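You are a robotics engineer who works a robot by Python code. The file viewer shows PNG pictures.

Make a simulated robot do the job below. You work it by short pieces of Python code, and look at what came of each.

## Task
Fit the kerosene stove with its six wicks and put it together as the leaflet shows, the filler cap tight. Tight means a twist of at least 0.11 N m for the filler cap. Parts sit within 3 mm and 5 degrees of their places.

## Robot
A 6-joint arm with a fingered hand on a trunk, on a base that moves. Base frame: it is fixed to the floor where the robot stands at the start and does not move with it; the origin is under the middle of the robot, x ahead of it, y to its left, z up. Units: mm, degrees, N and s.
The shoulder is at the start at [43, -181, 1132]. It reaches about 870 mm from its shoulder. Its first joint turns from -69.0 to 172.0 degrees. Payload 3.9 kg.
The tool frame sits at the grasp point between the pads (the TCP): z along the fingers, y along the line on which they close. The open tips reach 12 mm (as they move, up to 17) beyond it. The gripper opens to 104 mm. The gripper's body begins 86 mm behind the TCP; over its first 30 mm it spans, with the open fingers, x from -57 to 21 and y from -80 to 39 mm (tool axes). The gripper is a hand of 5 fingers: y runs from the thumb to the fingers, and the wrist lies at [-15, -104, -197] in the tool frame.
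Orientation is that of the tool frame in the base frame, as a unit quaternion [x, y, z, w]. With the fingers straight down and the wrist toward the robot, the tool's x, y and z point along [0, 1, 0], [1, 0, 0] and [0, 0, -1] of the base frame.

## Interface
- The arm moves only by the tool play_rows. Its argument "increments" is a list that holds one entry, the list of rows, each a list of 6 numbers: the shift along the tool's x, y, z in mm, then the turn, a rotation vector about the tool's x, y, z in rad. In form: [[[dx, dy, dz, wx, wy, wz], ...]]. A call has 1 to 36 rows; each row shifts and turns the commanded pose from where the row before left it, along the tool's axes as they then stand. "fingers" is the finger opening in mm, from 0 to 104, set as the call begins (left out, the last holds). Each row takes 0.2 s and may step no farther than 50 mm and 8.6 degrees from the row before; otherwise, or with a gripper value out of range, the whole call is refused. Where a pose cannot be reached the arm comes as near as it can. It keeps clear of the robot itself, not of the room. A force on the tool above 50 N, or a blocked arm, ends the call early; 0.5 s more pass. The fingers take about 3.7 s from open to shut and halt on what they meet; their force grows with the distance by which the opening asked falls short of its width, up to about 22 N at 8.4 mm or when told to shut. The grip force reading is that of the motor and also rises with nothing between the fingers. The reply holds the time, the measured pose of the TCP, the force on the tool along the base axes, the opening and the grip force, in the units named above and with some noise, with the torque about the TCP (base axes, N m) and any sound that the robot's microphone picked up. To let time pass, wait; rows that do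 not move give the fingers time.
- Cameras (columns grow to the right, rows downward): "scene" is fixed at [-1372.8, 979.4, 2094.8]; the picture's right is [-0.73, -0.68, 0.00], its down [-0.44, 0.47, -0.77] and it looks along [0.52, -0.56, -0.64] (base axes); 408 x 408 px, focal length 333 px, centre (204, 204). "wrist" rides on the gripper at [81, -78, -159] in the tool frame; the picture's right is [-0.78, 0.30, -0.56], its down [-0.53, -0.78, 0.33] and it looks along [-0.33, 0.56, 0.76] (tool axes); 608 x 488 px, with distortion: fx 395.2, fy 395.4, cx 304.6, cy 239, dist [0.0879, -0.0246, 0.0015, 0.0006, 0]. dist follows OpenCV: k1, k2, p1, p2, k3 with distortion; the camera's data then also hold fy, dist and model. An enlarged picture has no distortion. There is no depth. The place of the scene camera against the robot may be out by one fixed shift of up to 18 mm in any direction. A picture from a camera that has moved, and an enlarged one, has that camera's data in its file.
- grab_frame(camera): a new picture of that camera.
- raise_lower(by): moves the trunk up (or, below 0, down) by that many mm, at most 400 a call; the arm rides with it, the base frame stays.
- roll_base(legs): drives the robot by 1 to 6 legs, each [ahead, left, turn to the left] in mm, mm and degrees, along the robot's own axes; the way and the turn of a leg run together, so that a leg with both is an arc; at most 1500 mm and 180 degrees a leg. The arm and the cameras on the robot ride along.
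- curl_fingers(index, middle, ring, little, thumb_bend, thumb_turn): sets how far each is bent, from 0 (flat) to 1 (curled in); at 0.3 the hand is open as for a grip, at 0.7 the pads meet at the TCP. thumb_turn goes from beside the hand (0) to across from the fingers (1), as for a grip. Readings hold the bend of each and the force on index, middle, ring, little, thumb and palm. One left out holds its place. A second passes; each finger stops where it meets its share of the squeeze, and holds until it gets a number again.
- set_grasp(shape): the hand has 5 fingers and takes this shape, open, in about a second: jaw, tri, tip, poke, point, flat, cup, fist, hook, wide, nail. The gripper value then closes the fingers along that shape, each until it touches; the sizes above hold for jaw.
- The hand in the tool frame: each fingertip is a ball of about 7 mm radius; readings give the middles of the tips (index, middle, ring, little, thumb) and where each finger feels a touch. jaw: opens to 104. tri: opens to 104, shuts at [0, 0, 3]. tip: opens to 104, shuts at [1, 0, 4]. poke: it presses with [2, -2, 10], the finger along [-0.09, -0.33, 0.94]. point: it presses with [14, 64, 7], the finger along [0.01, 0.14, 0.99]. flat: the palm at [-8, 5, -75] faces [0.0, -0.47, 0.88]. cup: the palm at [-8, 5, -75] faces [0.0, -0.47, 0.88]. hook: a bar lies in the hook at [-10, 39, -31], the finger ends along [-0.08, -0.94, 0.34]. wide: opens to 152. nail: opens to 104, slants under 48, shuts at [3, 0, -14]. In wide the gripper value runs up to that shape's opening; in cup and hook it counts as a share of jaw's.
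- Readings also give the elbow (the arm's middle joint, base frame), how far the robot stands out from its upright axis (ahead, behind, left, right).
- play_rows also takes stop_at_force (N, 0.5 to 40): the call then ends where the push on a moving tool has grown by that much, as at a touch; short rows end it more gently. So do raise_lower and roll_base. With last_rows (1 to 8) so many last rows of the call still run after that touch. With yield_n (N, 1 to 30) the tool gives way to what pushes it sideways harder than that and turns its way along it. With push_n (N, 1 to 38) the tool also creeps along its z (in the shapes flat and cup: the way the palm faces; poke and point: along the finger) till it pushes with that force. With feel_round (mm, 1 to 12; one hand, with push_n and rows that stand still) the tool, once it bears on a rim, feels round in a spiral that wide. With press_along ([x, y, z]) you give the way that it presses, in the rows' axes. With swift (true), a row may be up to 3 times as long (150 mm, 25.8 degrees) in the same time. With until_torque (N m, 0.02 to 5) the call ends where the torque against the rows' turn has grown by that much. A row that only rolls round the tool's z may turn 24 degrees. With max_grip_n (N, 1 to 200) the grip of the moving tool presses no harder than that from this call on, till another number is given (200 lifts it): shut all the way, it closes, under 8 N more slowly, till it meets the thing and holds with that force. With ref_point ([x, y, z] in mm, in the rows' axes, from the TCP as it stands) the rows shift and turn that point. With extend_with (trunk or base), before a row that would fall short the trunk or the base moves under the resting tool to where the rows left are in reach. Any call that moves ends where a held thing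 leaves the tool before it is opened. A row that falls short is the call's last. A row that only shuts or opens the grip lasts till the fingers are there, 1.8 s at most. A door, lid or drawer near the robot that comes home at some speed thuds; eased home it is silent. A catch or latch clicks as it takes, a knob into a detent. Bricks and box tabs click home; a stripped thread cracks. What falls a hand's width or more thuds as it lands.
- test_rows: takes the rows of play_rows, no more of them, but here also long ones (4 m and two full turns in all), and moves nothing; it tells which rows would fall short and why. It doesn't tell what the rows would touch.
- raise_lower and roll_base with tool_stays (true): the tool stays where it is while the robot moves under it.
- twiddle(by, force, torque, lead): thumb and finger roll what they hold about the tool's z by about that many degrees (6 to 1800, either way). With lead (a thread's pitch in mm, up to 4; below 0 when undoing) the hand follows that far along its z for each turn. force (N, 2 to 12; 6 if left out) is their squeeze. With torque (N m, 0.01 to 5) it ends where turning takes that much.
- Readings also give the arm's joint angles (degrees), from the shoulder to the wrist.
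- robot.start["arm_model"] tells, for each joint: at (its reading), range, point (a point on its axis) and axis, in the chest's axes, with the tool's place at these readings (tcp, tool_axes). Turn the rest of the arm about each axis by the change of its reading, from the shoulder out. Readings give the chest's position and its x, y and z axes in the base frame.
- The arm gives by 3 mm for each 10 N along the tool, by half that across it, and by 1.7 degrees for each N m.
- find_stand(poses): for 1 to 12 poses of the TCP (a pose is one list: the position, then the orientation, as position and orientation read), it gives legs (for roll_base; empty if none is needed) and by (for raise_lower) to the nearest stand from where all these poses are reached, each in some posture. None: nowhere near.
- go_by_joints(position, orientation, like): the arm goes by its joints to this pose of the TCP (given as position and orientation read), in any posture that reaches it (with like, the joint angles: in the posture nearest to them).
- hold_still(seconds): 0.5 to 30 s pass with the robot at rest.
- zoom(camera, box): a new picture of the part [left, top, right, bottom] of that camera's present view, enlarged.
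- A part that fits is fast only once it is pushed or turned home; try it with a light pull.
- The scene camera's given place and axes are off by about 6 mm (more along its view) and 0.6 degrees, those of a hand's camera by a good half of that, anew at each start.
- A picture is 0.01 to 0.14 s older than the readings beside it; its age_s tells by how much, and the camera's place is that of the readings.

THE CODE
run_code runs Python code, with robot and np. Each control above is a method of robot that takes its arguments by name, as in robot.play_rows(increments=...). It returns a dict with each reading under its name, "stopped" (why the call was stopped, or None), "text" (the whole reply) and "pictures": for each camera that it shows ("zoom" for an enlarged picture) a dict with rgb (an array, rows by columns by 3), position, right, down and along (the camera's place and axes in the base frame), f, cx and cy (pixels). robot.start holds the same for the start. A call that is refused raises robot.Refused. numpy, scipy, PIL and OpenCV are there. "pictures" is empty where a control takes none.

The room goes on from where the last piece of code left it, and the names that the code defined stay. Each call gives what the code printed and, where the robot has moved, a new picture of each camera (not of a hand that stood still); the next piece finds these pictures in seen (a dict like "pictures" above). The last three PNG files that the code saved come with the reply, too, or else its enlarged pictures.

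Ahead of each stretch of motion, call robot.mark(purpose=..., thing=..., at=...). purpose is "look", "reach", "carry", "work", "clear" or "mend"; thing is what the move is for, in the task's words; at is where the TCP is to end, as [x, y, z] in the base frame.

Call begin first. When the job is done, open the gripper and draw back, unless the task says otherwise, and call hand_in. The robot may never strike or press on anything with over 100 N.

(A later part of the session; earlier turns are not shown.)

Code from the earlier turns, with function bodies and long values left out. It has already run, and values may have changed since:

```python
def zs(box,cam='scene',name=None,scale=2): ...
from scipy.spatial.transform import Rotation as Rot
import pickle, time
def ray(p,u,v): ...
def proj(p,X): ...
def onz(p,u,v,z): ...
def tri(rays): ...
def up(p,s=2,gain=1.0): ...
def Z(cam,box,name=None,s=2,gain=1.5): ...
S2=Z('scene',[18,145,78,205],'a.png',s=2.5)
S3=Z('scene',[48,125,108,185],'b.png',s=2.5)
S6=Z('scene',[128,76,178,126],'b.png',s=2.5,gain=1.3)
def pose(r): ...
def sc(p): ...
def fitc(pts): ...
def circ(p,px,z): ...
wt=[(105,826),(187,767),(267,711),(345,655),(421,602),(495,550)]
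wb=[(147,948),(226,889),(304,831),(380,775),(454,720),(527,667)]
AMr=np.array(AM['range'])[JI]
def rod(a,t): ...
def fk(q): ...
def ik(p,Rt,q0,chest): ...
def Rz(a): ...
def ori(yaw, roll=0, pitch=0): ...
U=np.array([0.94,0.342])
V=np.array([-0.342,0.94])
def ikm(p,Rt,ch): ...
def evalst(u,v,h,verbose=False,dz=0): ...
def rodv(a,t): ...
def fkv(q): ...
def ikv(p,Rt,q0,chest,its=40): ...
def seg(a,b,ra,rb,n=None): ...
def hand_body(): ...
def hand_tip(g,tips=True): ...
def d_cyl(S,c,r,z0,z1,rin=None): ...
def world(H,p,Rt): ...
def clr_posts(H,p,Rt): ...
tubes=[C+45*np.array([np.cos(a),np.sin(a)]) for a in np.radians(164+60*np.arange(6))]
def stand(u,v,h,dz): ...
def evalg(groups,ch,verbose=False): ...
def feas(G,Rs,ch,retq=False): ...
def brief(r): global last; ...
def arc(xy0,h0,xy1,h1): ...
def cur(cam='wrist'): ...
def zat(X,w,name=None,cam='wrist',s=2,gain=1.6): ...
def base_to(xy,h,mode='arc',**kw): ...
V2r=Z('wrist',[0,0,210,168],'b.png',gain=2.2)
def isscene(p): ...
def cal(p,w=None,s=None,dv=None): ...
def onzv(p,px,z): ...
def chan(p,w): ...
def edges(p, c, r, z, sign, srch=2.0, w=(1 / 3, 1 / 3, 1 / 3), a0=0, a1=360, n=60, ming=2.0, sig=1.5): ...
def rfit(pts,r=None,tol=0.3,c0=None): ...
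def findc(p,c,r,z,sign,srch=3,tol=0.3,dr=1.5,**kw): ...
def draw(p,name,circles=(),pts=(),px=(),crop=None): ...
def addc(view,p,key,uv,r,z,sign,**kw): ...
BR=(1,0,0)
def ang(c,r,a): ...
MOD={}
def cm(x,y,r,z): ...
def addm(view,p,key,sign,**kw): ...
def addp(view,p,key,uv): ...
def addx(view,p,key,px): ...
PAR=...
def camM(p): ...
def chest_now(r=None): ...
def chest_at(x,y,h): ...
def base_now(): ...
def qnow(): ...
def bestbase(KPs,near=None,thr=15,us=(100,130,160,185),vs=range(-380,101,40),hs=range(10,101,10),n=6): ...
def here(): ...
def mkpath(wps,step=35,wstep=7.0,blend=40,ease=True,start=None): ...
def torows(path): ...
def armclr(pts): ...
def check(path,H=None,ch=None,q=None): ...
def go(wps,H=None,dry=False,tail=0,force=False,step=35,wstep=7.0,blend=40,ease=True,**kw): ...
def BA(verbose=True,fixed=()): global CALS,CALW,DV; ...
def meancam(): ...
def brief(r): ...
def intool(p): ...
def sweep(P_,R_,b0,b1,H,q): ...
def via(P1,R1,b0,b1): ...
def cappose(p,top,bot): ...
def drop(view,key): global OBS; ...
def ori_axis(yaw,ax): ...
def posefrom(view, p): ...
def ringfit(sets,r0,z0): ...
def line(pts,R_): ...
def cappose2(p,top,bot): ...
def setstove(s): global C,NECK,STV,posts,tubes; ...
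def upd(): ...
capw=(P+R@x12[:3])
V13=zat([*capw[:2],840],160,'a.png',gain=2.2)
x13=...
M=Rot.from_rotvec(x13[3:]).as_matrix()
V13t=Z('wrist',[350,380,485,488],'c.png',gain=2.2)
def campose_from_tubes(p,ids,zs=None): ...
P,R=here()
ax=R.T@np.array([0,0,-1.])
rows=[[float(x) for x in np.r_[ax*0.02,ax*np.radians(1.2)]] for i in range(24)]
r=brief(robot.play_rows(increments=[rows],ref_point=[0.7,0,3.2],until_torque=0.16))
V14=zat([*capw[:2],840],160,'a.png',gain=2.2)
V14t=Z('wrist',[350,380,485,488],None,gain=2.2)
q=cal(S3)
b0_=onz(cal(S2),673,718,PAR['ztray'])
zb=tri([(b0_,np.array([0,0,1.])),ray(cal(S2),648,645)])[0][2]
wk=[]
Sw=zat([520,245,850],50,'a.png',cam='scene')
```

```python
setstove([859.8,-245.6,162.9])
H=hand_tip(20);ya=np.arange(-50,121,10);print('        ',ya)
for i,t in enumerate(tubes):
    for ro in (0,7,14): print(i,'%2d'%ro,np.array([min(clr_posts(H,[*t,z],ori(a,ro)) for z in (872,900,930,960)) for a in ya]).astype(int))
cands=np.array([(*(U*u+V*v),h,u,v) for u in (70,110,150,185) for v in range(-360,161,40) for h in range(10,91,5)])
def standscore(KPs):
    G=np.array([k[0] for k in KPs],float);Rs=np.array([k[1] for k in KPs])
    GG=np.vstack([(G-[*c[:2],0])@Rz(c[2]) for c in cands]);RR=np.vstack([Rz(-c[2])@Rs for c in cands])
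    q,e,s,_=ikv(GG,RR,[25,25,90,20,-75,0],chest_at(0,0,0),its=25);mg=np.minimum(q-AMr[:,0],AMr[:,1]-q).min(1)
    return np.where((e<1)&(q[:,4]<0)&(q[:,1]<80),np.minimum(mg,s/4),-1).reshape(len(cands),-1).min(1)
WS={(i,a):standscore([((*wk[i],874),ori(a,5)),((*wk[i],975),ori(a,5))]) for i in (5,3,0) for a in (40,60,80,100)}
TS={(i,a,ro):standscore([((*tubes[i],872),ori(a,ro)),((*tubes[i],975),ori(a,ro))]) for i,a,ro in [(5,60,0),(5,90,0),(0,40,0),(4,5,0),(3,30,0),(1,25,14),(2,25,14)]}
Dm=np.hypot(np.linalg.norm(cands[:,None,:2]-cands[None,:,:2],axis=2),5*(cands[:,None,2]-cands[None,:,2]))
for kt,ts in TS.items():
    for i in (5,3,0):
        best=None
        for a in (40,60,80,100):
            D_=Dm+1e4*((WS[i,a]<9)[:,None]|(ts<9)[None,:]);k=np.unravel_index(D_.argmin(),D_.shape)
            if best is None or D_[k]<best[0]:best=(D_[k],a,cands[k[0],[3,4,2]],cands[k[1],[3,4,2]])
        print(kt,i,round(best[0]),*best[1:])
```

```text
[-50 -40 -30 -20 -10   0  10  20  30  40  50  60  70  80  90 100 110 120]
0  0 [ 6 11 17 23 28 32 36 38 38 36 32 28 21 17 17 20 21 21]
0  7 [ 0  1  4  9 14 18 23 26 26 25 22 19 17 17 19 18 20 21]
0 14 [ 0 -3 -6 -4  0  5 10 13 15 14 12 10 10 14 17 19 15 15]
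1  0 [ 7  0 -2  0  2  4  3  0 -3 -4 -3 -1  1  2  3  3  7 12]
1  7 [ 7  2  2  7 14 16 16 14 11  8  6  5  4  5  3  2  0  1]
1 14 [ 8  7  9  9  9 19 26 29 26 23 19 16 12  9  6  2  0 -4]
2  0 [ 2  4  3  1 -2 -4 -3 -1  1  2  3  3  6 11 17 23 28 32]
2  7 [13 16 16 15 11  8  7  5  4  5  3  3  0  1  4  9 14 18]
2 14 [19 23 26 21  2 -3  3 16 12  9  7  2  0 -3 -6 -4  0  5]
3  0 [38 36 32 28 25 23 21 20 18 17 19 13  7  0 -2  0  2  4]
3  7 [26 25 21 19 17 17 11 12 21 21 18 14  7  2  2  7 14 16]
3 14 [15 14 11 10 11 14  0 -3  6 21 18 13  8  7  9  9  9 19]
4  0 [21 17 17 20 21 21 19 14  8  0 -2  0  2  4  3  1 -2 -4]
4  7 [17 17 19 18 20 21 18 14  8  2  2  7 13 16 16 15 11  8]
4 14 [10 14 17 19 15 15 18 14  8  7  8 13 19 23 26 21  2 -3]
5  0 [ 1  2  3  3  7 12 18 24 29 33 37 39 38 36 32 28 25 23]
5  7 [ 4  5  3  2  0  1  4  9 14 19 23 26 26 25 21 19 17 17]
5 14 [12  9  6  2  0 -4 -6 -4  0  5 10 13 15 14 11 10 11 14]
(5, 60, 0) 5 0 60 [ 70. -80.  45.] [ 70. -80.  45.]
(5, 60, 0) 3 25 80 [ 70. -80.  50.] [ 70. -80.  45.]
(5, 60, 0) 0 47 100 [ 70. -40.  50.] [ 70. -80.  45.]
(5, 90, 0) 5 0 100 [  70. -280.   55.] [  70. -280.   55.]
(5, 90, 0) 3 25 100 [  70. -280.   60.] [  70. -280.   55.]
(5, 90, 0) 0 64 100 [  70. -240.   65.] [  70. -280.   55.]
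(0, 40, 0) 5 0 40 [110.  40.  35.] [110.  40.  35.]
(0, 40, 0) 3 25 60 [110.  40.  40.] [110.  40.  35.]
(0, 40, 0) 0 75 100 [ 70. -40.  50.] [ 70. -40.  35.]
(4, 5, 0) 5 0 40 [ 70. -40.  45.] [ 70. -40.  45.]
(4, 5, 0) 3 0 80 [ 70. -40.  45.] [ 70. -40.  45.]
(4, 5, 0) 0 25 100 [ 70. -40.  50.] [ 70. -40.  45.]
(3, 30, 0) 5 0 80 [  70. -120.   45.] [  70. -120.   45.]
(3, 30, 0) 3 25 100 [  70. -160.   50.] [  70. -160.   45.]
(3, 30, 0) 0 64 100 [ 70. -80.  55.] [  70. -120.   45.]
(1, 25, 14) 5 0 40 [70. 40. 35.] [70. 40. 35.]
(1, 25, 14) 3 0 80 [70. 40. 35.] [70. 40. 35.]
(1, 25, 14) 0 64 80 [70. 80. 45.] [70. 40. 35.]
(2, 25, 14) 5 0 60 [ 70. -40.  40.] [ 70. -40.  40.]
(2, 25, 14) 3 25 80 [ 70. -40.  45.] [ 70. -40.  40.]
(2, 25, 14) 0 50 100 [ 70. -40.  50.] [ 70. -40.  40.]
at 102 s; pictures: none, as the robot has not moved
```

```python
cands=np.array([(*(U*u+V*v),h,u,v) for u in (0,25,50,75,100) for v in range(-240,101,30) for h in range(34,65,3)]);print(len(cands))
TO={0:[(a,0) for a in (-20,0,20,40,60,90)],1:[(0,14),(15,14),(30,14),(50,14),(5,9)],2:[(-40,14),(-25,14),(-35,9),(20,14),(90,0),(105,0)],3:[(a,0) for a in (-40,-20,0,20,45)]+[(35,7)],4:[(a,0) for a in (-40,-10,5)]+[(5,7),(70,14),(90,14)],5:[(a,0) for a in (15,30,50,70,90)]}
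t0=time.time()
TS={(i,a,ro):standscore([((*tubes[i],872),ori(a,ro)),((*tubes[i],975),ori(a,ro))]) for i in TO for a,ro in TO[i]}
WS={(i,a,ro):standscore([((*wk[i],874),ori(a,ro)),((*wk[i],960),ori(a,ro))]) for i in range(6) for a in (40,60,80,100,120,140) for ro in (0,14)}
tb=np.array([np.max([v for k,v in TS.items() if k[0]==i],0) for i in range(6)]).T
wbs=np.array([np.max([v for k,v in WS.items() if k[0]==i],0) for i in range(6)]).T
sc_=np.c_[tb,wbs].min(1);o=np.argsort(-sc_)[:10];print(np.c_[cands[o],tb[o],wbs[o]].round(),time.time()-t0)
k=o[0]
for i in range(6):print('t',i,[(kk[1:],int(v[k])) for kk,v in TS.items() if kk[0]==i and v[k]>0])
for i in range(6):print('w',i,[(kk[1:],int(v[k])) for kk,v in WS.items() if kk[0]==i and v[k]>0])
```

```text
660
[[  62. -169.   52.    0. -180.   14.   11.   12.   11.   14.   15.    9.   12.   18.   20.   20.   22.]
 [  75. -132.   49.   25. -150.   13.    8.   14.   13.   16.   14.    9.   12.   15.   17.   18.   18.]
 [  65. -104.   46.   25. -120.   16.   13.   13.    8.   12.   16.    9.   12.   13.   15.   18.   18.]
 [  78.  -68.   43.   50.  -90.   14.   12.   13.   10.   14.   16.    7.    9.   10.   11.   15.   17.]
 [  51. -141.   52.    0. -150.   11.    7.    9.    7.   11.   13.   12.   17.   19.   19.   22.   23.]
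 [  75. -132.   46.   25. -150.   18.   15.   14.   12.   15.   18.    6.    9.   13.   14.   14.   18.]
 [  62. -169.   49.    0. -180.   19.   16.   15.   10.   13.   19.    6.    9.   15.   16.   18.   21.]
 [  95. -189.   52.   25. -210.   14.    8.   18.   17.   19.   14.    6.   11.   14.   16.   18.   19.]
 [  72. -197.   55.    0. -210.   12.    5.   14.   14.   16.   13.   10.   13.   17.   20.   20.   23.]
 [  88.  -96.   46.   50. -120.   11.    5.   16.   14.   18.   13.    6.    9.   10.   13.   16.   15.]] 18.884575605392456
t 0 [((-20, 0), 14), ((0, 0), 6), ((60, 0), 7)]
t 1 [((0, 14), 10)]
t 2 [((-25, 14), 11), ((-35, 9), 10), ((20, 14), 10)]
t 3 [((-20, 0), 10), ((0, 0), 11), ((20, 0), 7), ((35, 7), 7)]
t 4 [((-40, 0), 0), ((-10, 0), 13), ((5, 0), 13), ((5, 7), 13)]
t 5 [((15, 0), 15), ((30, 0), 13), ((50, 0), 12)]
w 0 [((60, 0), 1), ((80, 0), 5), ((80, 14), 0), ((100, 0), 9), ((100, 14), 4), ((120, 14), 8)]
w 1 [((60, 0), 3), ((80, 0), 7), ((80, 14), 1), ((100, 0), 12), ((100, 14), 6), ((120, 0), 5), ((120, 14), 11), ((140, 14), 11)]
w 2 [((40, 0), 2), ((60, 0), 6), ((60, 14), 0), ((80, 0), 11), ((80, 14), 4), ((100, 0), 15), ((100, 14), 9), ((120, 0), 15), ((120, 14), 15), ((140, 14), 18)]
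w 3 [((40, 0), 4), ((40, 14), 0), ((60, 0), 9), ((60, 14), 3), ((80, 0), 15), ((80, 14), 7), ((100, 0), 19), ((100, 14), 13), ((120, 0), 15), ((120, 14), 19), ((140, 0), 9), ((140, 14), 13)]
w 4 [((40, 0), 8), ((40, 14), 3), ((60, 0), 14), ((60, 14), 6), ((80, 0), 20), ((80, 14), 12), ((100, 0), 18), ((100, 14), 19), ((120, 0), 12), ((120, 14), 17), ((140, 0), 5), ((140, 14), 10)]
w 5 [((40, 0), 13), ((40, 14), 6), ((60, 0), 19), ((60, 14), 11), ((80, 0), 21), ((80, 14), 17), ((100, 0), 16), ((100, 14), 21), ((120, 0), 10), ((120, 14), 16), ((140, 0), 1), ((140, 14), 9)]
at 102 s; pictures: none, as the robot has not moved
```

```python
bW=np.array([72,-135,48.]);cands=np.array([[*bW,0,0]])
for i in range(6):
    o=[]
    for ro in ((0,) if i not in (1,2) else (10,14)):
        for a in range(-50,111,10):
            c_=min(clr_posts(H,[*tubes[i],z],ori(a,ro)) for z in (872,900,930,960))
            if c_>=15:
                s_=standscore([((*tubes[i],z),ori(a,ro)) for z in (872,920,975)])[0]
                if s_>3:o.append((a,ro,int(c_),int(s_)))
    print('t',i,o)
for i in range(6): print('w',i,[(a,ro,int(s_)) for ro in (0,14) for a in range(30,121,10) for s_ in [standscore([((*wk[i],z),ori(a,ro)) for z in (874,960)])[0]] if s_>3])
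ch=chest_at(*bW)
PLAN=[(5,70,2,-30,14),(4,85,1,15,14),(3,75,3,-10,0),(2,85,4,0,0),(1,95,0,0,0),(0,100,5,35,0)]
for w,aw,t,at,ro in PLAN:
    q=ik([*wk[w],874],ori(aw,ro),[25,25,90,20,-75,0],ch)[0]
    check(mkpath([([*wk[w],1000],ori(aw,ro)),([*tubes[t],1000],ori(at,ro)),([*tubes[t],872],ori(at,ro))],start=(np.array([*wk[w],874]),ori(aw,ro))),hand_tip(10),ch,q)
```

```text
t 0 [(-30, 0, 17, 17), (-20, 0, 23, 15), (-10, 0, 28, 12), (0, 0, 32, 8), (10, 0, 36, 4), (50, 0, 32, 6), (60, 0, 28, 9), (70, 0, 21, 10), (80, 0, 17, 6)]
t 1 [(0, 10, 21, 9), (0, 14, 19, 12), (10, 14, 26, 7)]
t 2 [(-40, 10, 20, 9), (-30, 10, 22, 13), (-20, 10, 20, 15), (-40, 14, 23, 4), (-30, 14, 26, 11), (-20, 14, 21, 14), (20, 14, 16, 11)]
t 3 [(-40, 0, 36, 3), (-30, 0, 32, 9), (-20, 0, 28, 11), (-10, 0, 25, 12), (0, 0, 23, 12), (10, 0, 21, 10), (20, 0, 20, 8)]
t 4 [(-40, 0, 17, 6), (-30, 0, 17, 11), (-20, 0, 20, 13), (-10, 0, 21, 15), (0, 0, 21, 15), (10, 0, 19, 14)]
t 5 [(10, 0, 18, 16), (20, 0, 24, 15), (30, 0, 29, 14), (40, 0, 33, 14), (50, 0, 37, 13), (60, 0, 39, 9)]
w 0 [(90, 0, 3), (100, 0, 5), (110, 0, 7), (120, 14, 4)]
w 1 [(80, 0, 3), (90, 0, 5), (100, 0, 8), (110, 0, 10), (120, 0, 11), (110, 14, 4), (120, 14, 7)]
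w 2 [(70, 0, 4), (80, 0, 6), (90, 0, 9), (100, 0, 11), (110, 0, 13), (120, 0, 15), (100, 14, 5), (110, 14, 8), (120, 14, 11)]
w 3 [(60, 0, 5), (70, 0, 8), (80, 0, 11), (90, 0, 13), (100, 0, 16), (110, 0, 14), (120, 0, 11), (80, 14, 3), (90, 14, 6), (100, 14, 9), (110, 14, 12), (120, 14, 15)]
w 4 [(40, 0, 4), (50, 0, 6), (60, 0, 10), (70, 0, 13), (80, 0, 16), (90, 0, 17), (100, 0, 14), (110, 0, 11), (120, 0, 8), (70, 14, 4), (80, 14, 8), (90, 14, 11), (100, 14, 15), (110, 14, 17), (120, 14, 14)]
w 5 [(30, 0, 6), (40, 0, 9), (50, 0, 12), (60, 0, 16), (70, 0, 19), (80, 0, 18), (90, 0, 15), (100, 0, 13), (110, 0, 10), (120, 0, 6), (50, 14, 4), (60, 14, 6), (70, 14, 10), (80, 14, 14), (90, 14, 18), (100, 14, 18), (110, 14, 16), (120, 14, 13)]
rows 24 margin 10 sing 45 err 0.2 arm (29, 'p0') hand (3.4, 'posts') q [ 38.  37.  37.  -9. -69.  54.]
rows 24 margin 10 sing 0 err 16.3 arm (84, 'p0') hand (11.0, 'posts') q [  0.  53.  79.  23. -56.  31.]
rows 26 margin 10 sing 50 err 0.2 arm (57, 'p0') hand (15.1, 'posts') q [ 34.  42.  43.  14. -53.  36.]
rows 26 margin 8 sing 61 err 0.2 arm (40, 'p0') hand (21.2, 'posts') q [ 32.  41.  49.  17. -54.  28.]
rows 27 margin 7 sing 25 err 0.2 arm (73, 'p0') hand (7.7, 'posts') q [  3.  50.  81.  23. -60.  49.]
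rows 27 margin 5 sing 56 err 0.2 arm (60, 'p1') hand (11.4, 'posts') q [ 18.  50.  65.  51. -54.  -8.]
at 102 s; pictures: none, as the robot has not moved
```

```python
P,R=here();b0=base_now()
robot.mark(purpose='clear',thing='filler cap',at=[715,-250,945])
path=mkpath([(P+[-4,0,40],ori(84,13)),(np.array([712,-250,945.]),ori(60,14))],blend=25);assert check(path,hand_tip(38))
assert sweep(*path[-1],b0,bW,hand_tip(38),ik(*path[-1],qnow(),chest_now())[0])
r=brief(robot.play_rows(increments=[[[0.]*6]+torows(path)],fingers=38))
S15=Z('scene',[76,100,124,148],None,s=2.5);V15=zat([*capw[:2],840],200,'b.png',gain=2.2)
robot.mark(purpose='reach',thing='wick',at=[*wk[5],874])
r=base_to(bW[:2],bW[2])
r=go([(np.array([*wk[5],915.]),ori(70,14))],H=hand_tip(38),fingers=22)
V16=zat([*wk[5],860],200,'a.png',gain=1.6);print(r['fingertips'])
```

```text
rows 7 margin 25 sing 67 err 0.2 arm (60, 'p1') hand (50.1, 'posts') q [  0.  45. 119.  46. -71. -18.]
sweep hand (32.0, 'posts') arm (172, 'p0') end [635.14 -39.75 945.  ]
t 105.0 P [ 712.5 -250.4  944.6] yaw 60.0 z [ 0.21 -0.12 -0.97] F [-0.4, 0.7, 0.4] T [-0.03, 0.01, 0.01] gap 37.8 gf 0.1 ff [0.0, 0.1, 0.0, 0.0, 0.1, 0.0] stop None
    joints allow a turn about the tool's z of: [150.0, -60.0]
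t 106.8 P [636.3 -36.9 944.2] yaw 83.5 z [ 0.24 -0.03 -0.97] F [-0.9, 0.2, 0.0] T [0.03, 0.01, -0.01] gap 37.8 gf 0.1 ff [0.0, 0.0, 0.0, 0.0, 0.0, 0.1] stop None
leg [-78.7   35.82  23.  ] base [70.1, -135.4, 48.4]
rows 8 margin 11 sing 73 err 0.1 arm (183, 'outer') hand (44.1, 'outer') q [ 19. -12. 102.  -9. -81. -29.]
t 109.3 P [559.2 124.1 920.2] yaw 71.2 z [ 0.23 -0.08 -0.97] F [-0.5, -0.2, 0.0] T [0.0, -0.02, 0.02] gap 21.4 gf 0.0 ff [0.0, 0.0, 0.0, 0.1, 0.0, 0.0] stop None
    out of reach, approached as far as the arm can: row 7 (row 7: the arm would meet the robot's body; short by 7.0 mm and 0.0 degrees)
    joints allow a turn about the tool's z of: [0.0, -70.0]
[[0.0, 17.7, 4.2], [-8.4, -4.2, -46.6], [-25.2, -7.3, -56.1], [-35.7, -8.1, -61.8], [-0.1, -18.8, 3.2]]
at 109 s; pictures: scene, wrist, b.png, a.png
```

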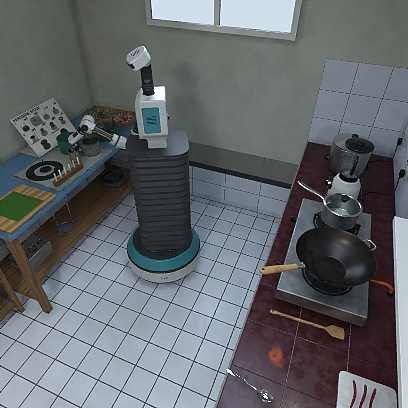

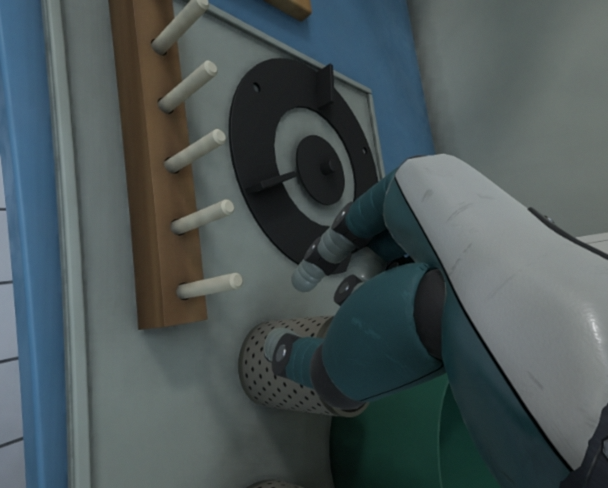

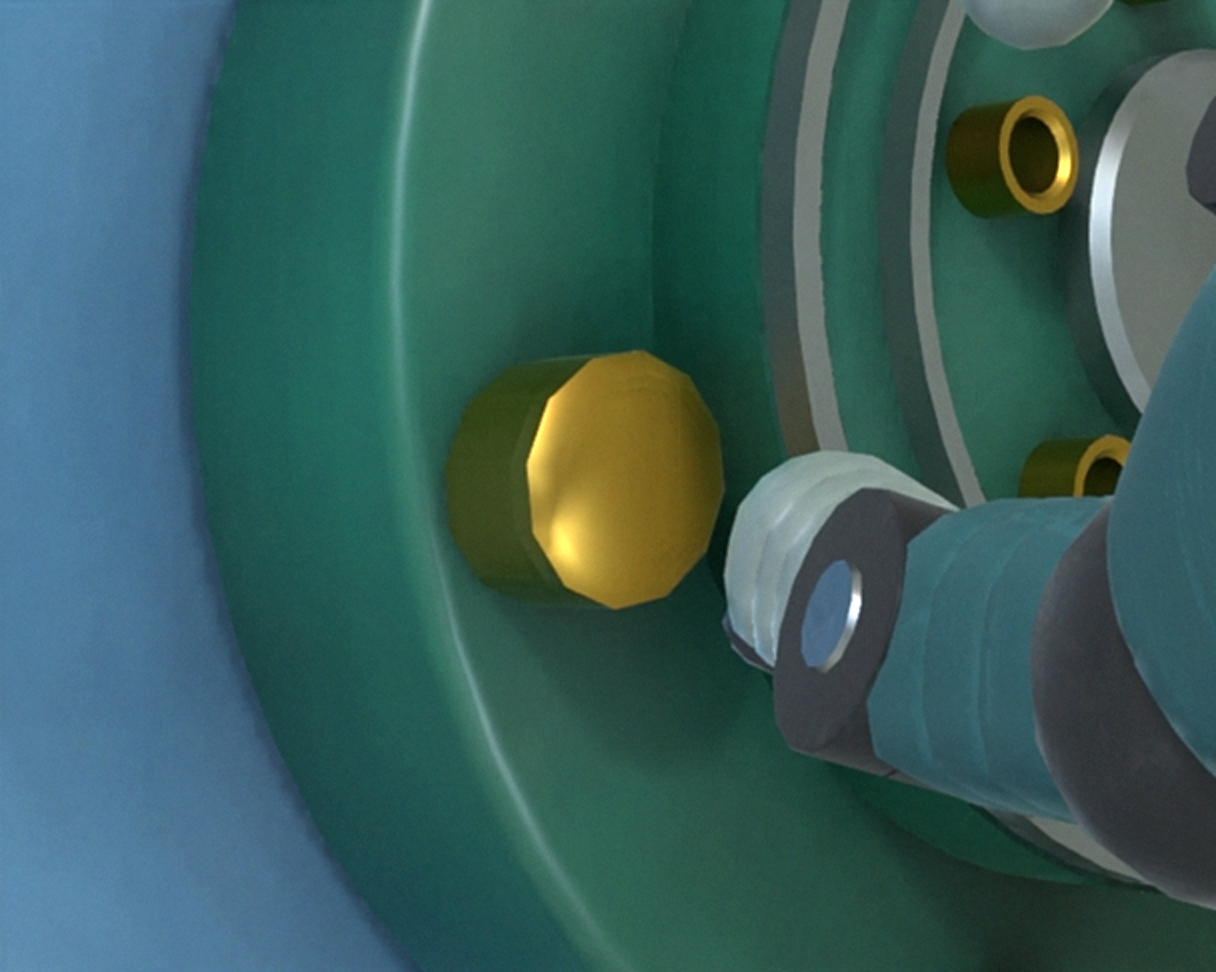

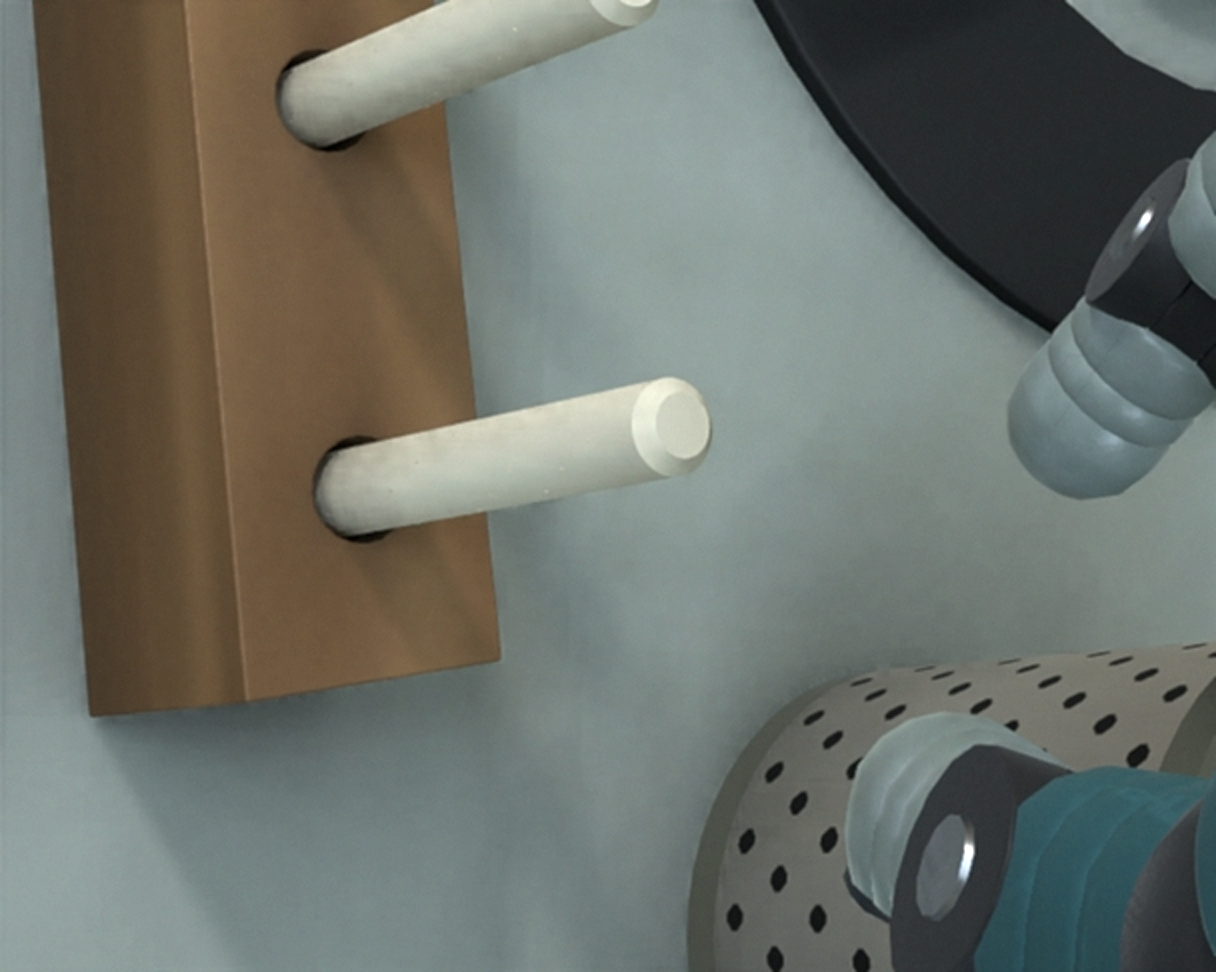

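```python
cp,cR=chest_now();print(last['joint angles'],cR.T@(np.array(last['elbow'])-cp),fk(qnow())[2])
def tst(wps):
    t=robot.test_rows(increments=[torows([here()]+[(np.array(p,float),R_) for p,R_ in wps])]);return t
t=tst([((*wk[5],915),ori(90,14)),((*wk[5],874),ori(90,14))]);print(t['text'],t.keys())
t=tst([((*wk[5],915),ori(70,14)),((*wk[5],874),ori(70,14))]);print(t['text'],t.keys())
```

```text
[17.8, -9.3, 0.0, 105.8, -5.6, -83.7, -29.4] [ 166.27 -127.77 -300.33] [[  38.8  -107.3     1.4 ]
 [  38.7  -177.      1.6 ]
 [ 167.32 -124.75 -300.29]
 [ 264.61 -124.31 -271.37]
 [ 436.04 -194.61 -162.15]
 [ 471.33 -191.86 -204.27]]
every row is in reach
fingertips at the last pose, as now bent (base frame): [[558.0, 159.0, 868.0], [553.0, 137.0, 920.0], [567.0, 134.0, 932.0], [576.0, 133.0, 941.0], [557.0, 122.0, 869.0]] dict_keys(['stopped', 'text', 'every row is in reach', 'fingertips at the last pose, as now bent (base frame)', 'pictures'])
would fall short: row 1 (row 1: the arm would meet the robot's body; short by 17.0 mm and 1.0 degrees; the last pose is in reach with the trunk moved by -150.0 mm; with extend_with the robot looks for a place from which the rows are in reach)
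fingertips at the last pose, as now bent (base frame): [[564.0, 158.0, 868.0], [552.0, 139.0, 920.0], [564.0, 131.0, 931.0], [572.0, 127.0, 941.0], [551.0, 123.0, 869.0]] dict_keys(['stopped', 'text', 'would fall short', 'fingertips at the last pose, as now bent (base frame)', 'pictures'])
at 109 s; pictures: scene, wrist
```

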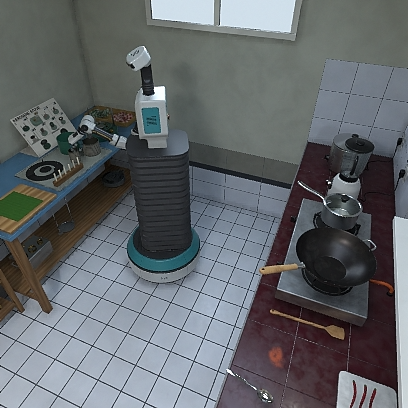

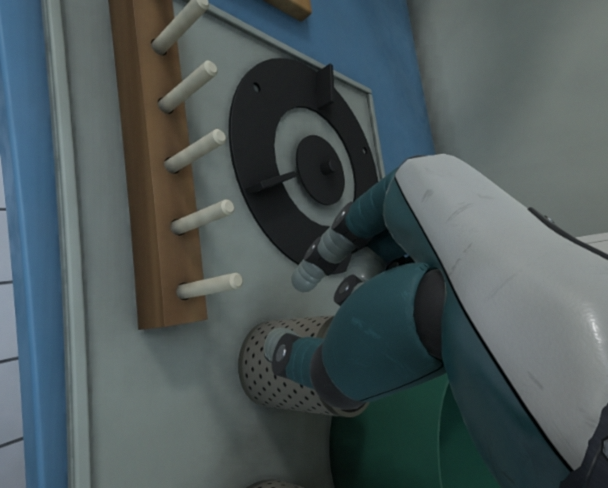

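```python
t0=time.time()
for i in range(5,-1,-1):
    for ro in (0,14):
        o=[]
        for a in range(60,141,10):
            t=tst([((600,100,980),ori(a,ro)),((*wk[i],960),ori(a,ro)),((*wk[i],874),ori(a,ro))])
            q,e,s,pts=ik((*wk[i],874),ori(a,ro),qnow(),chest_now())
            o.append('%d:%s(%d,%d)'%(a,'ok' if 'every row' in t['text'] else ('B' if 'body' in t['text'] else 'x'),q[0],q[1]))
        print(i,ro,' '.join(o))
print(time.time()-t0)
```

```text
5 0 60:ok(17,-5) 70:ok(18,-2) 80:ok(20,0) 90:ok(22,3) 100:ok(24,5) 110:ok(27,6) 120:ok(30,7) 130:ok(34,6) 140:x(38,6)
5 14 60:B(16,-13) 70:B(16,-10) 80:ok(16,-7) 90:ok(17,-3) 100:ok(18,0) 110:ok(20,2) 120:ok(22,5) 130:ok(25,7) 140:ok(28,7)
4 0 60:B(21,-10) 70:ok(22,-7) 80:ok(23,-4) 90:ok(25,-2) 100:ok(28,0) 110:ok(31,0) 120:ok(34,1) 130:ok(38,1) 140:x(42,1)
4 14 60:B(19,-17) 70:B(19,-15) 80:B(19,-12) 90:ok(20,-9) 100:ok(22,-6) 110:ok(23,-3) 120:ok(26,0) 130:ok(29,1) 140:ok(32,2)
3 0 60:B(24,-15) 70:B(25,-12) 80:ok(27,-9) 90:ok(29,-7) 100:ok(32,-5) 110:ok(35,-3) 120:ok(39,-2) 130:ok(43,-2) 140:x(47,-2)
3 14 60:B(23,-21) 70:B(23,-19) 80:B(23,-16) 90:B(24,-14) 100:ok(25,-11) 110:ok(27,-8) 120:ok(30,-5) 130:ok(32,-3) 140:ok(36,-2)
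2 0 60:B(28,-18) 70:B(29,-16) 80:B(31,-13) 90:ok(33,-11) 100:ok(36,-9) 110:ok(39,-7) 120:ok(43,-6) 130:ok(48,-6) 140:x(55,-5)
2 14 60:B(27,-23) 70:B(27,-22) 80:B(27,-20) 90:B(28,-17) 100:B(29,-15) 110:ok(31,-12) 120:ok(34,-10) 130:ok(37,-8) 140:ok(41,-6)
1 0 60:B(33,-21) 70:B(34,-19) 80:B(36,-17) 90:B(38,-14) 100:ok(41,-12) 110:ok(45,-11) 120:ok(50,-9) 130:ok(57,-8) 140:x(62,-8)
1 14 60:B(32,-23) 70:B(32,-23) 80:B(32,-23) 90:B(32,-20) 100:B(34,-18) 110:B(36,-15) 120:ok(38,-13) 130:ok(42,-11) 140:ok(46,-10)
0 0 60:B(39,-23) 70:B(40,-21) 80:B(41,-19) 90:B(44,-17) 100:ok(47,-15) 110:ok(53,-13) 120:ok(63,-12) 130:x(64,-11) 140:x(64,-11)
0 14 60:B(38,-23) 70:B(37,-23) 80:B(37,-23) 90:B(38,-23) 100:B(39,-20) 110:B(41,-18) 120:B(44,-16) 130:ok(49,-14) 140:ok(55,-12)
27.482654809951782
at 109 s; pictures: scene, wrist
```

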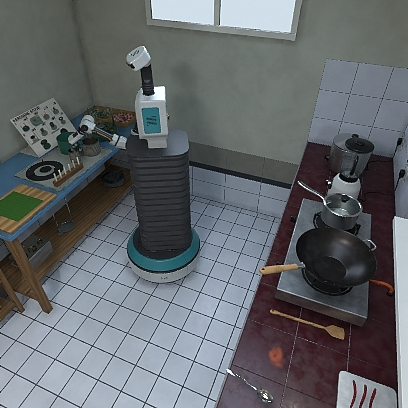

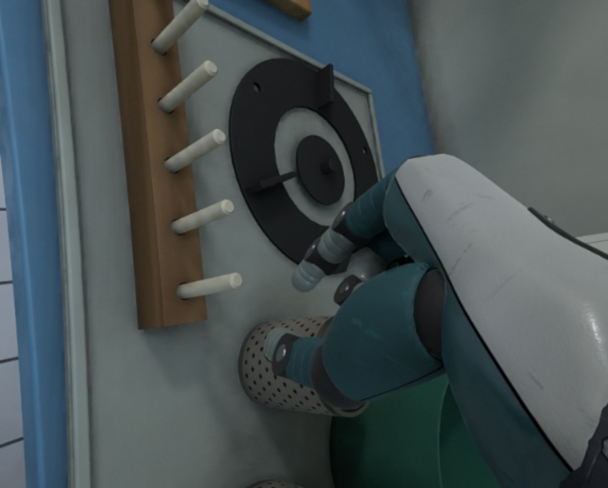

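```python
V16w=Z('wrist',[120,-10,300,240],'a.png',gain=1.3) if False else Z('wrist',[60,0,360,240],'a.png',gain=1.3)
V16r=Z('wrist',[190,50,440,250],'b.png',gain=2.4)
V16l=zat([700,315,805],102,'c.png',gain=2.6)
print(tri([ray(cal(V16),683,424),ray(cal(Sw),698,274)]), tri([ray(cal(V16),360,489),ray(cal(Sw),737,416)]))
q=cal(V16)
for nm,px,z in [('flat',[(657,420),(680,389),(709,425),(688,459)],877),('full',[(631,425),(668,377),(677,476)],875.5),('hole',[(312,490),(357,436),(365,542)],821.5)]):print(nm,fitc(onzv(q,np.array(px,float),z)))
```

```text
Traceback (most recent call last):
  File "code57", line 7
    for nm,px,z in [('flat',[(657,420),(680,389),(709,425),(688,459)],877),('full',[(631,425),(668,377),(677,476)],875.5),('hole',[(312,490),(357,436),(365,542)],821.5)]):print(nm,fitc(onzv(q,np.array(px,float),z)))
                                                                                                                                                                         ^
SyntaxError: unmatched ')'
at 109 s; pictures: none, as the robot has not moved
```

```python
V16w=Z('wrist',[60,0,360,240],'a.png',gain=1.3)
V16r=Z('wrist',[190,50,440,250],'b.png',gain=2.4)
V16l=zat([700,315,805],102,'c.png',gain=2.6)
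print(tri([ray(cal(V16),683,424),ray(cal(Sw),698,274)]), tri([ray(cal(V16),360,489),ray(cal(Sw),737,416)]))
q=cal(V16)
for nm,px,z in [('flat',[(657,420),(680,389),(709,425),(688,459)],877),('full',[(631,425),(668,377),(677,476)],875.5),('hole',[(312,490),(357,436),(365,542)],821.5)]:
    print(nm,fitc(onzv(q,np.array(px,float),z)))
```

```text
(array([559.38, 142.01, 858.19]), [7.584028534086297, 7.584028534086349]) (array([559.89, 141.76, 799.83]), [6.503283919568614, 6.503283919568553])
flat (array([553.79, 141.52]), np.float64(3.0598861081821607), np.float64(0.13843562958151834))
full (array([553.65, 141.46]), np.float64(4.520258848051462), np.float64(1.0437783970473902e-10))
hole (array([553.73, 141.58]), np.float64(5.604453639815721), np.float64(8.281819674493818e-11))
at 109 s; pictures: a.png, b.png, c.png
```

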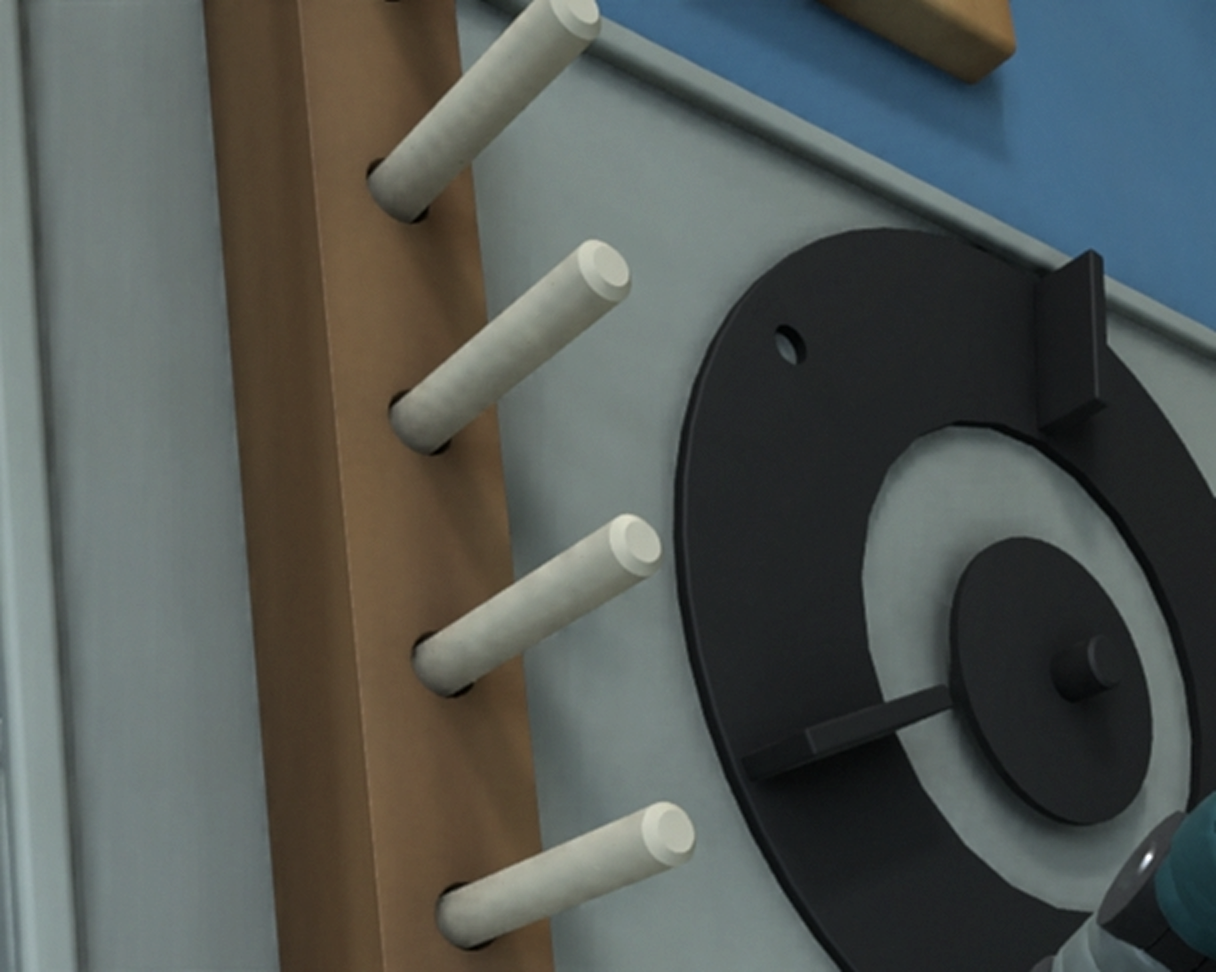

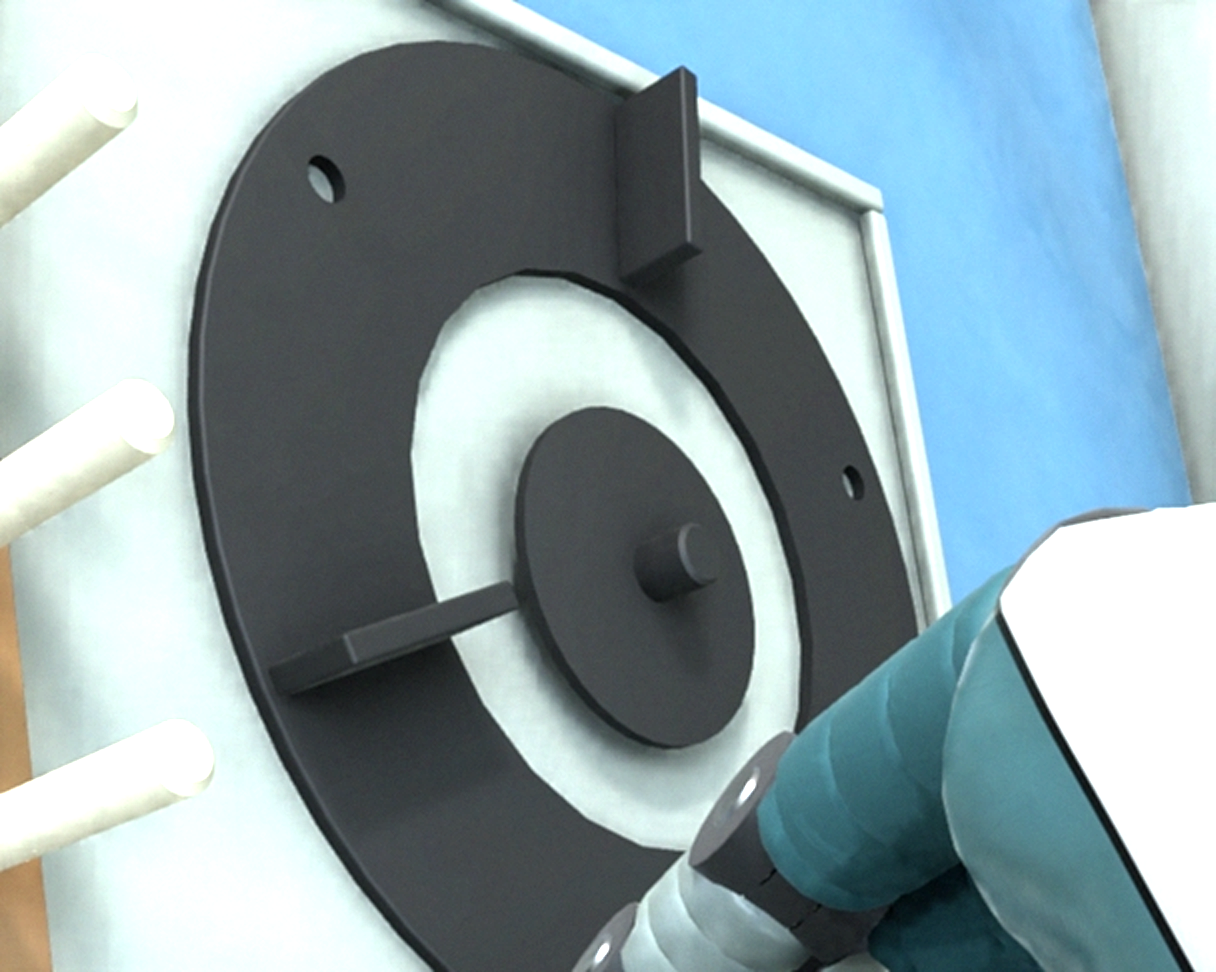

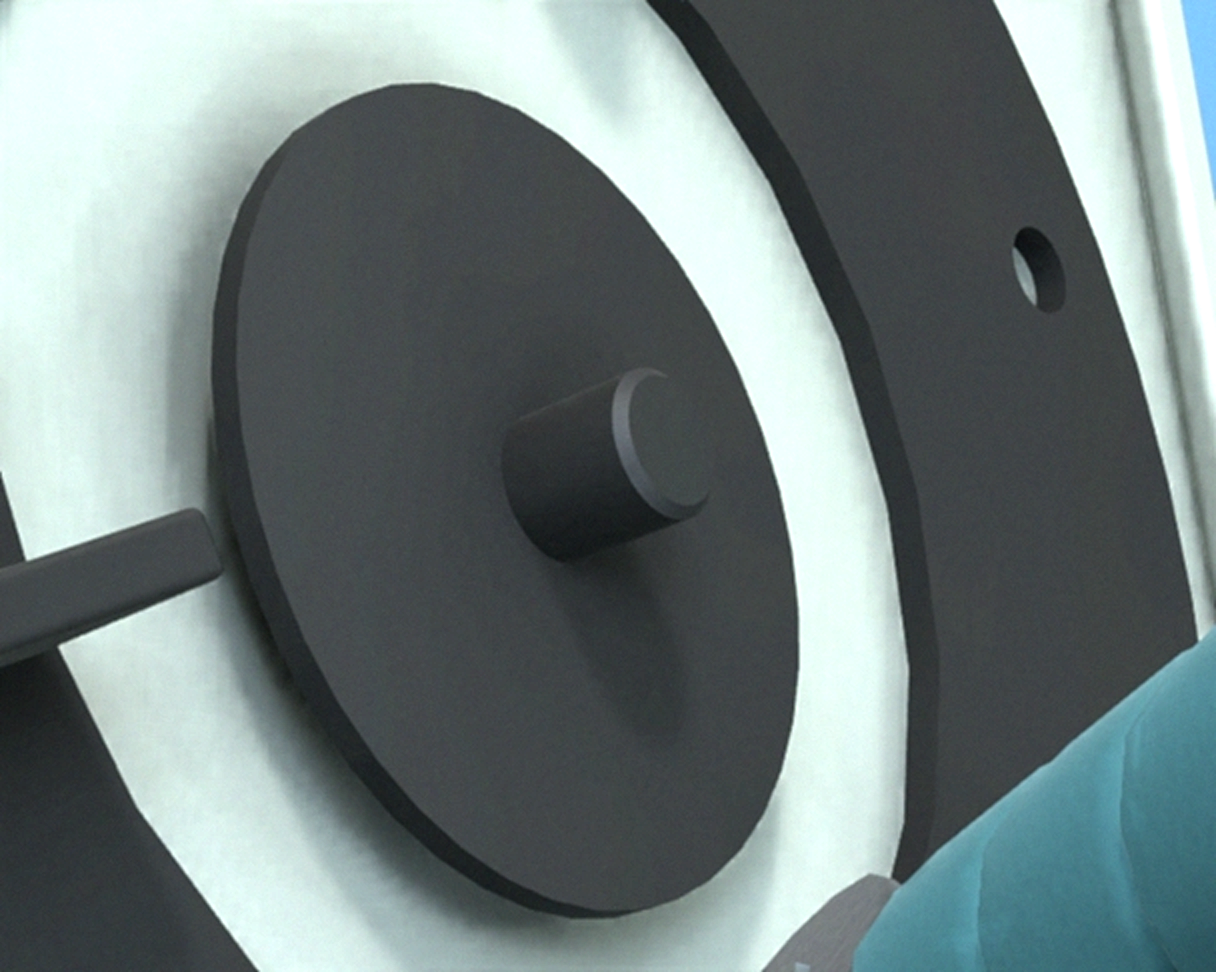

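```python
def zat(X,w,name=None,cam='wrist',s=2,gain=1.6):
    p=cal(cur(cam));Hh,Ww=p['rgb'].shape[:2];u,v=proj(p,X)[0];h=w*Hh/Ww
    u=np.clip(u,w/2,Ww-w/2);v=np.clip(v,h/2,Hh-h/2)
    return Z(cam,[u-w/2,v-h/2,u+w/2,v+h/2],name,s=s if cam=='wrist' else 2.5,gain=gain if cam=='wrist' else 1.3)
Sw0=dict(Sw);Sw0['cx']+=22.5*Sw['f']/S6['f'];Sw0['cy']+=58.5*Sw['f']/S6['f']
PAR.update(wz=877.,lx=703.,ly=320.,lr=40.,lz=797.,lkz=813.)
for i in range(6):
    PAR['wx%d'%i],PAR['wy%d'%i]=wk[i];MOD['w%d'%i]=cm('wx%d'%i,'wy%d'%i,'rt','wz')
for i,uv in enumerate([(230,606),(329,537),(425,469),(518,402),(609,339),(698,274)]):addp('s',Sw0,'w%d'%i,uv)
addp('v16',V16,'w5',(683,424))
for i,uv in [(4,(674,831)),(3,(641,543)),(2,(609,266))]:addp('v16',V16w,'w%d'%i,uv)
addp('v16',V16r,'h1',(326,179));addp('v16',V16l,'h0',(1039,269))
MOD['lid']=cm('lx','ly','lr','lz');MOD['knob']=cm('lx','ly','lr','lkz')
addx('v16',V16l,'lid',[(432,83),(520,112),(645,218),(740,372),(793,545),(797,665),(760,822),(690,892),(236,350),(250,470),(305,645),(400,790)])
addx('v2',V2r,'lid',[(20,170),(130,190),(235,247),(315,330),(341,405),(325,470)])
addp('v16',V16l,'knob',(668,439));addp('v2',V2r,'knob',(91,293));addp('s',S2,'knob',(457,381))
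BA()
wk=[np.array([PAR['wx%d'%i],PAR['wy%d'%i]]) for i in range(6)]
q=cal(V16r,dv=DV['v16']);f0=onz(q,621,279,PAR['gz']);print('fin foot',f0,np.linalg.norm(f0[:2]-[PAR['gx'],PAR['gy']]),tri([(f0,np.array([0,0,1.])),ray(q,688,243)]))
```

```text
Cx=868.39(0.4) Cy=-243.10(0.3) phi=164.03(0.1) Rt=46.00(0.0) zt=859.28(0.5) rt=7.82(0.0) nx=765.46(0.4) ny=-268.80(0.3) nz=842.12(0.5) nr=7.16(0.0) Rp=105.12(0.2) pphi=134.03(0.1) zp=981.32(0.5) dx=824.96(0.4) dy=50.64(0.3) dr=77.82(0.1) dz=892.28(0.5) dri=74.81(0.1) ox=673.47(0.4) oy=-35.48(0.2) orr=59.41(0.1) oz=882.60(0.5) ori=56.31(0.1) ix=663.89(0.4) iy=108.40(0.3) ir=33.96(0.1) iri=31.15(0.1) iz=872.47(0.5) ztray=787.61(0.5) gx=702.69(0.5) gy=319.66(0.4) gphi=38.15(0.1) gR=104.93(0.2) gz=791.38(0.6) ghr=4.98(0.0) kx=814.44(0.4) ky=162.73(0.3) kr=14.52(0.0) kz=803.62(0.5) ztank=829.53(0.5) nro=9.60(0.1) wz=877.89(0.6) lx=700.96(0.5) ly=312.50(0.5) lr=38.91(0.1) lz=797.29(0.7) lkz=812.93(0.7) wx0=488.69(1.3) wy0=339.83(0.8) wx1=501.08(1.2) wy1=300.22(0.8) wx2=513.90(0.6) wy2=260.34(0.6) wx3=527.00(0.6) wy3=220.50(0.6) wx4=539.74(0.7) wy4=180.96(0.5) wx5=553.03(0.7) wy5=141.05(0.5)
W [ 2.07  2.61  1.61 -0.11 -0.09  0.22] [0.36 0.32 0.55 0.05 0.04 0.05] S [-6.65 -3.86 22.72 -0.32  0.33 -0.39]
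dv rms [0.2  0.25 0.43 0.03 0.04 0.05]
big [('v1', 'p0', 0.48), ('v1', 'p2', 0.63), ('v0', 'p1', 0.38), ('v2', 'tool', 0.49), ('v3', 'tool', 0.46)]
fin foot [691.04 390.07 791.38] 71.37373902358154 (array([691.09, 390.03, 811.75]), [0.07398154718103746, 0.07398154718125272])
at 109 s; pictures: none, as the robot has not moved
```

```python
def go(wps,H=None,dry=False,head=0,tail=0,force=False,step=35,wstep=7.0,blend=40,ease=True,**kw):
    path=mkpath(wps,step,wstep,blend,ease);ok=check(path,H);rows=torows(path)
    t=robot.test_rows(increments=[rows])
    if 'every row' not in t['text']: print(t['text']);ok=False
    if dry:return path
    if not ok and not force: raise RuntimeError('path check failed')
    return brief(robot.play_rows(increments=[[[0.]*6]*head+rows+[[0.]*6]*tail],**kw))
GP=np.array([0.6,0,3.4])
def wickgrasp(i,yaw,ro):
    R_=ori(yaw,ro);return np.array([*wk[i],PAR['wz']-5.5])-R_@GP,R_
Pg,Rg=wickgrasp(5,86,14)
robot.mark(purpose='reach',thing='wick',at=Pg.tolist())
r=go([(Pg+[0,0,24],Rg),(Pg,Rg)],H=hand_tip(22),step=14,wstep=6,blend=10);print(Pg)
V17=zat(Pg-[0,0,14],170,'a.png',gain=1.3)
```

```text
rows 6 margin 15 sing 124 err 0.2 arm (158, 'w5') hand (65.7, 'inner') q [ 17.  -5. 100.   8. -79. -42.]
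t 110.9 P [553.8 142.2 873.7] yaw 85.6 z [ 0.24 -0.02 -0.97] F [-0.4, -0.3, -0.1] T [0.02, 0.0, -0.03] gap 21.4 gf 0.1 ff [0.0, 0.0, 0.1, 0.1, 0.0, 0.0] stop None
    joints allow a turn about the tool's z of: [10.0, -80.0]
[552.79 141.07 875.83]
at 111 s; pictures: scene, wrist, a.png
```

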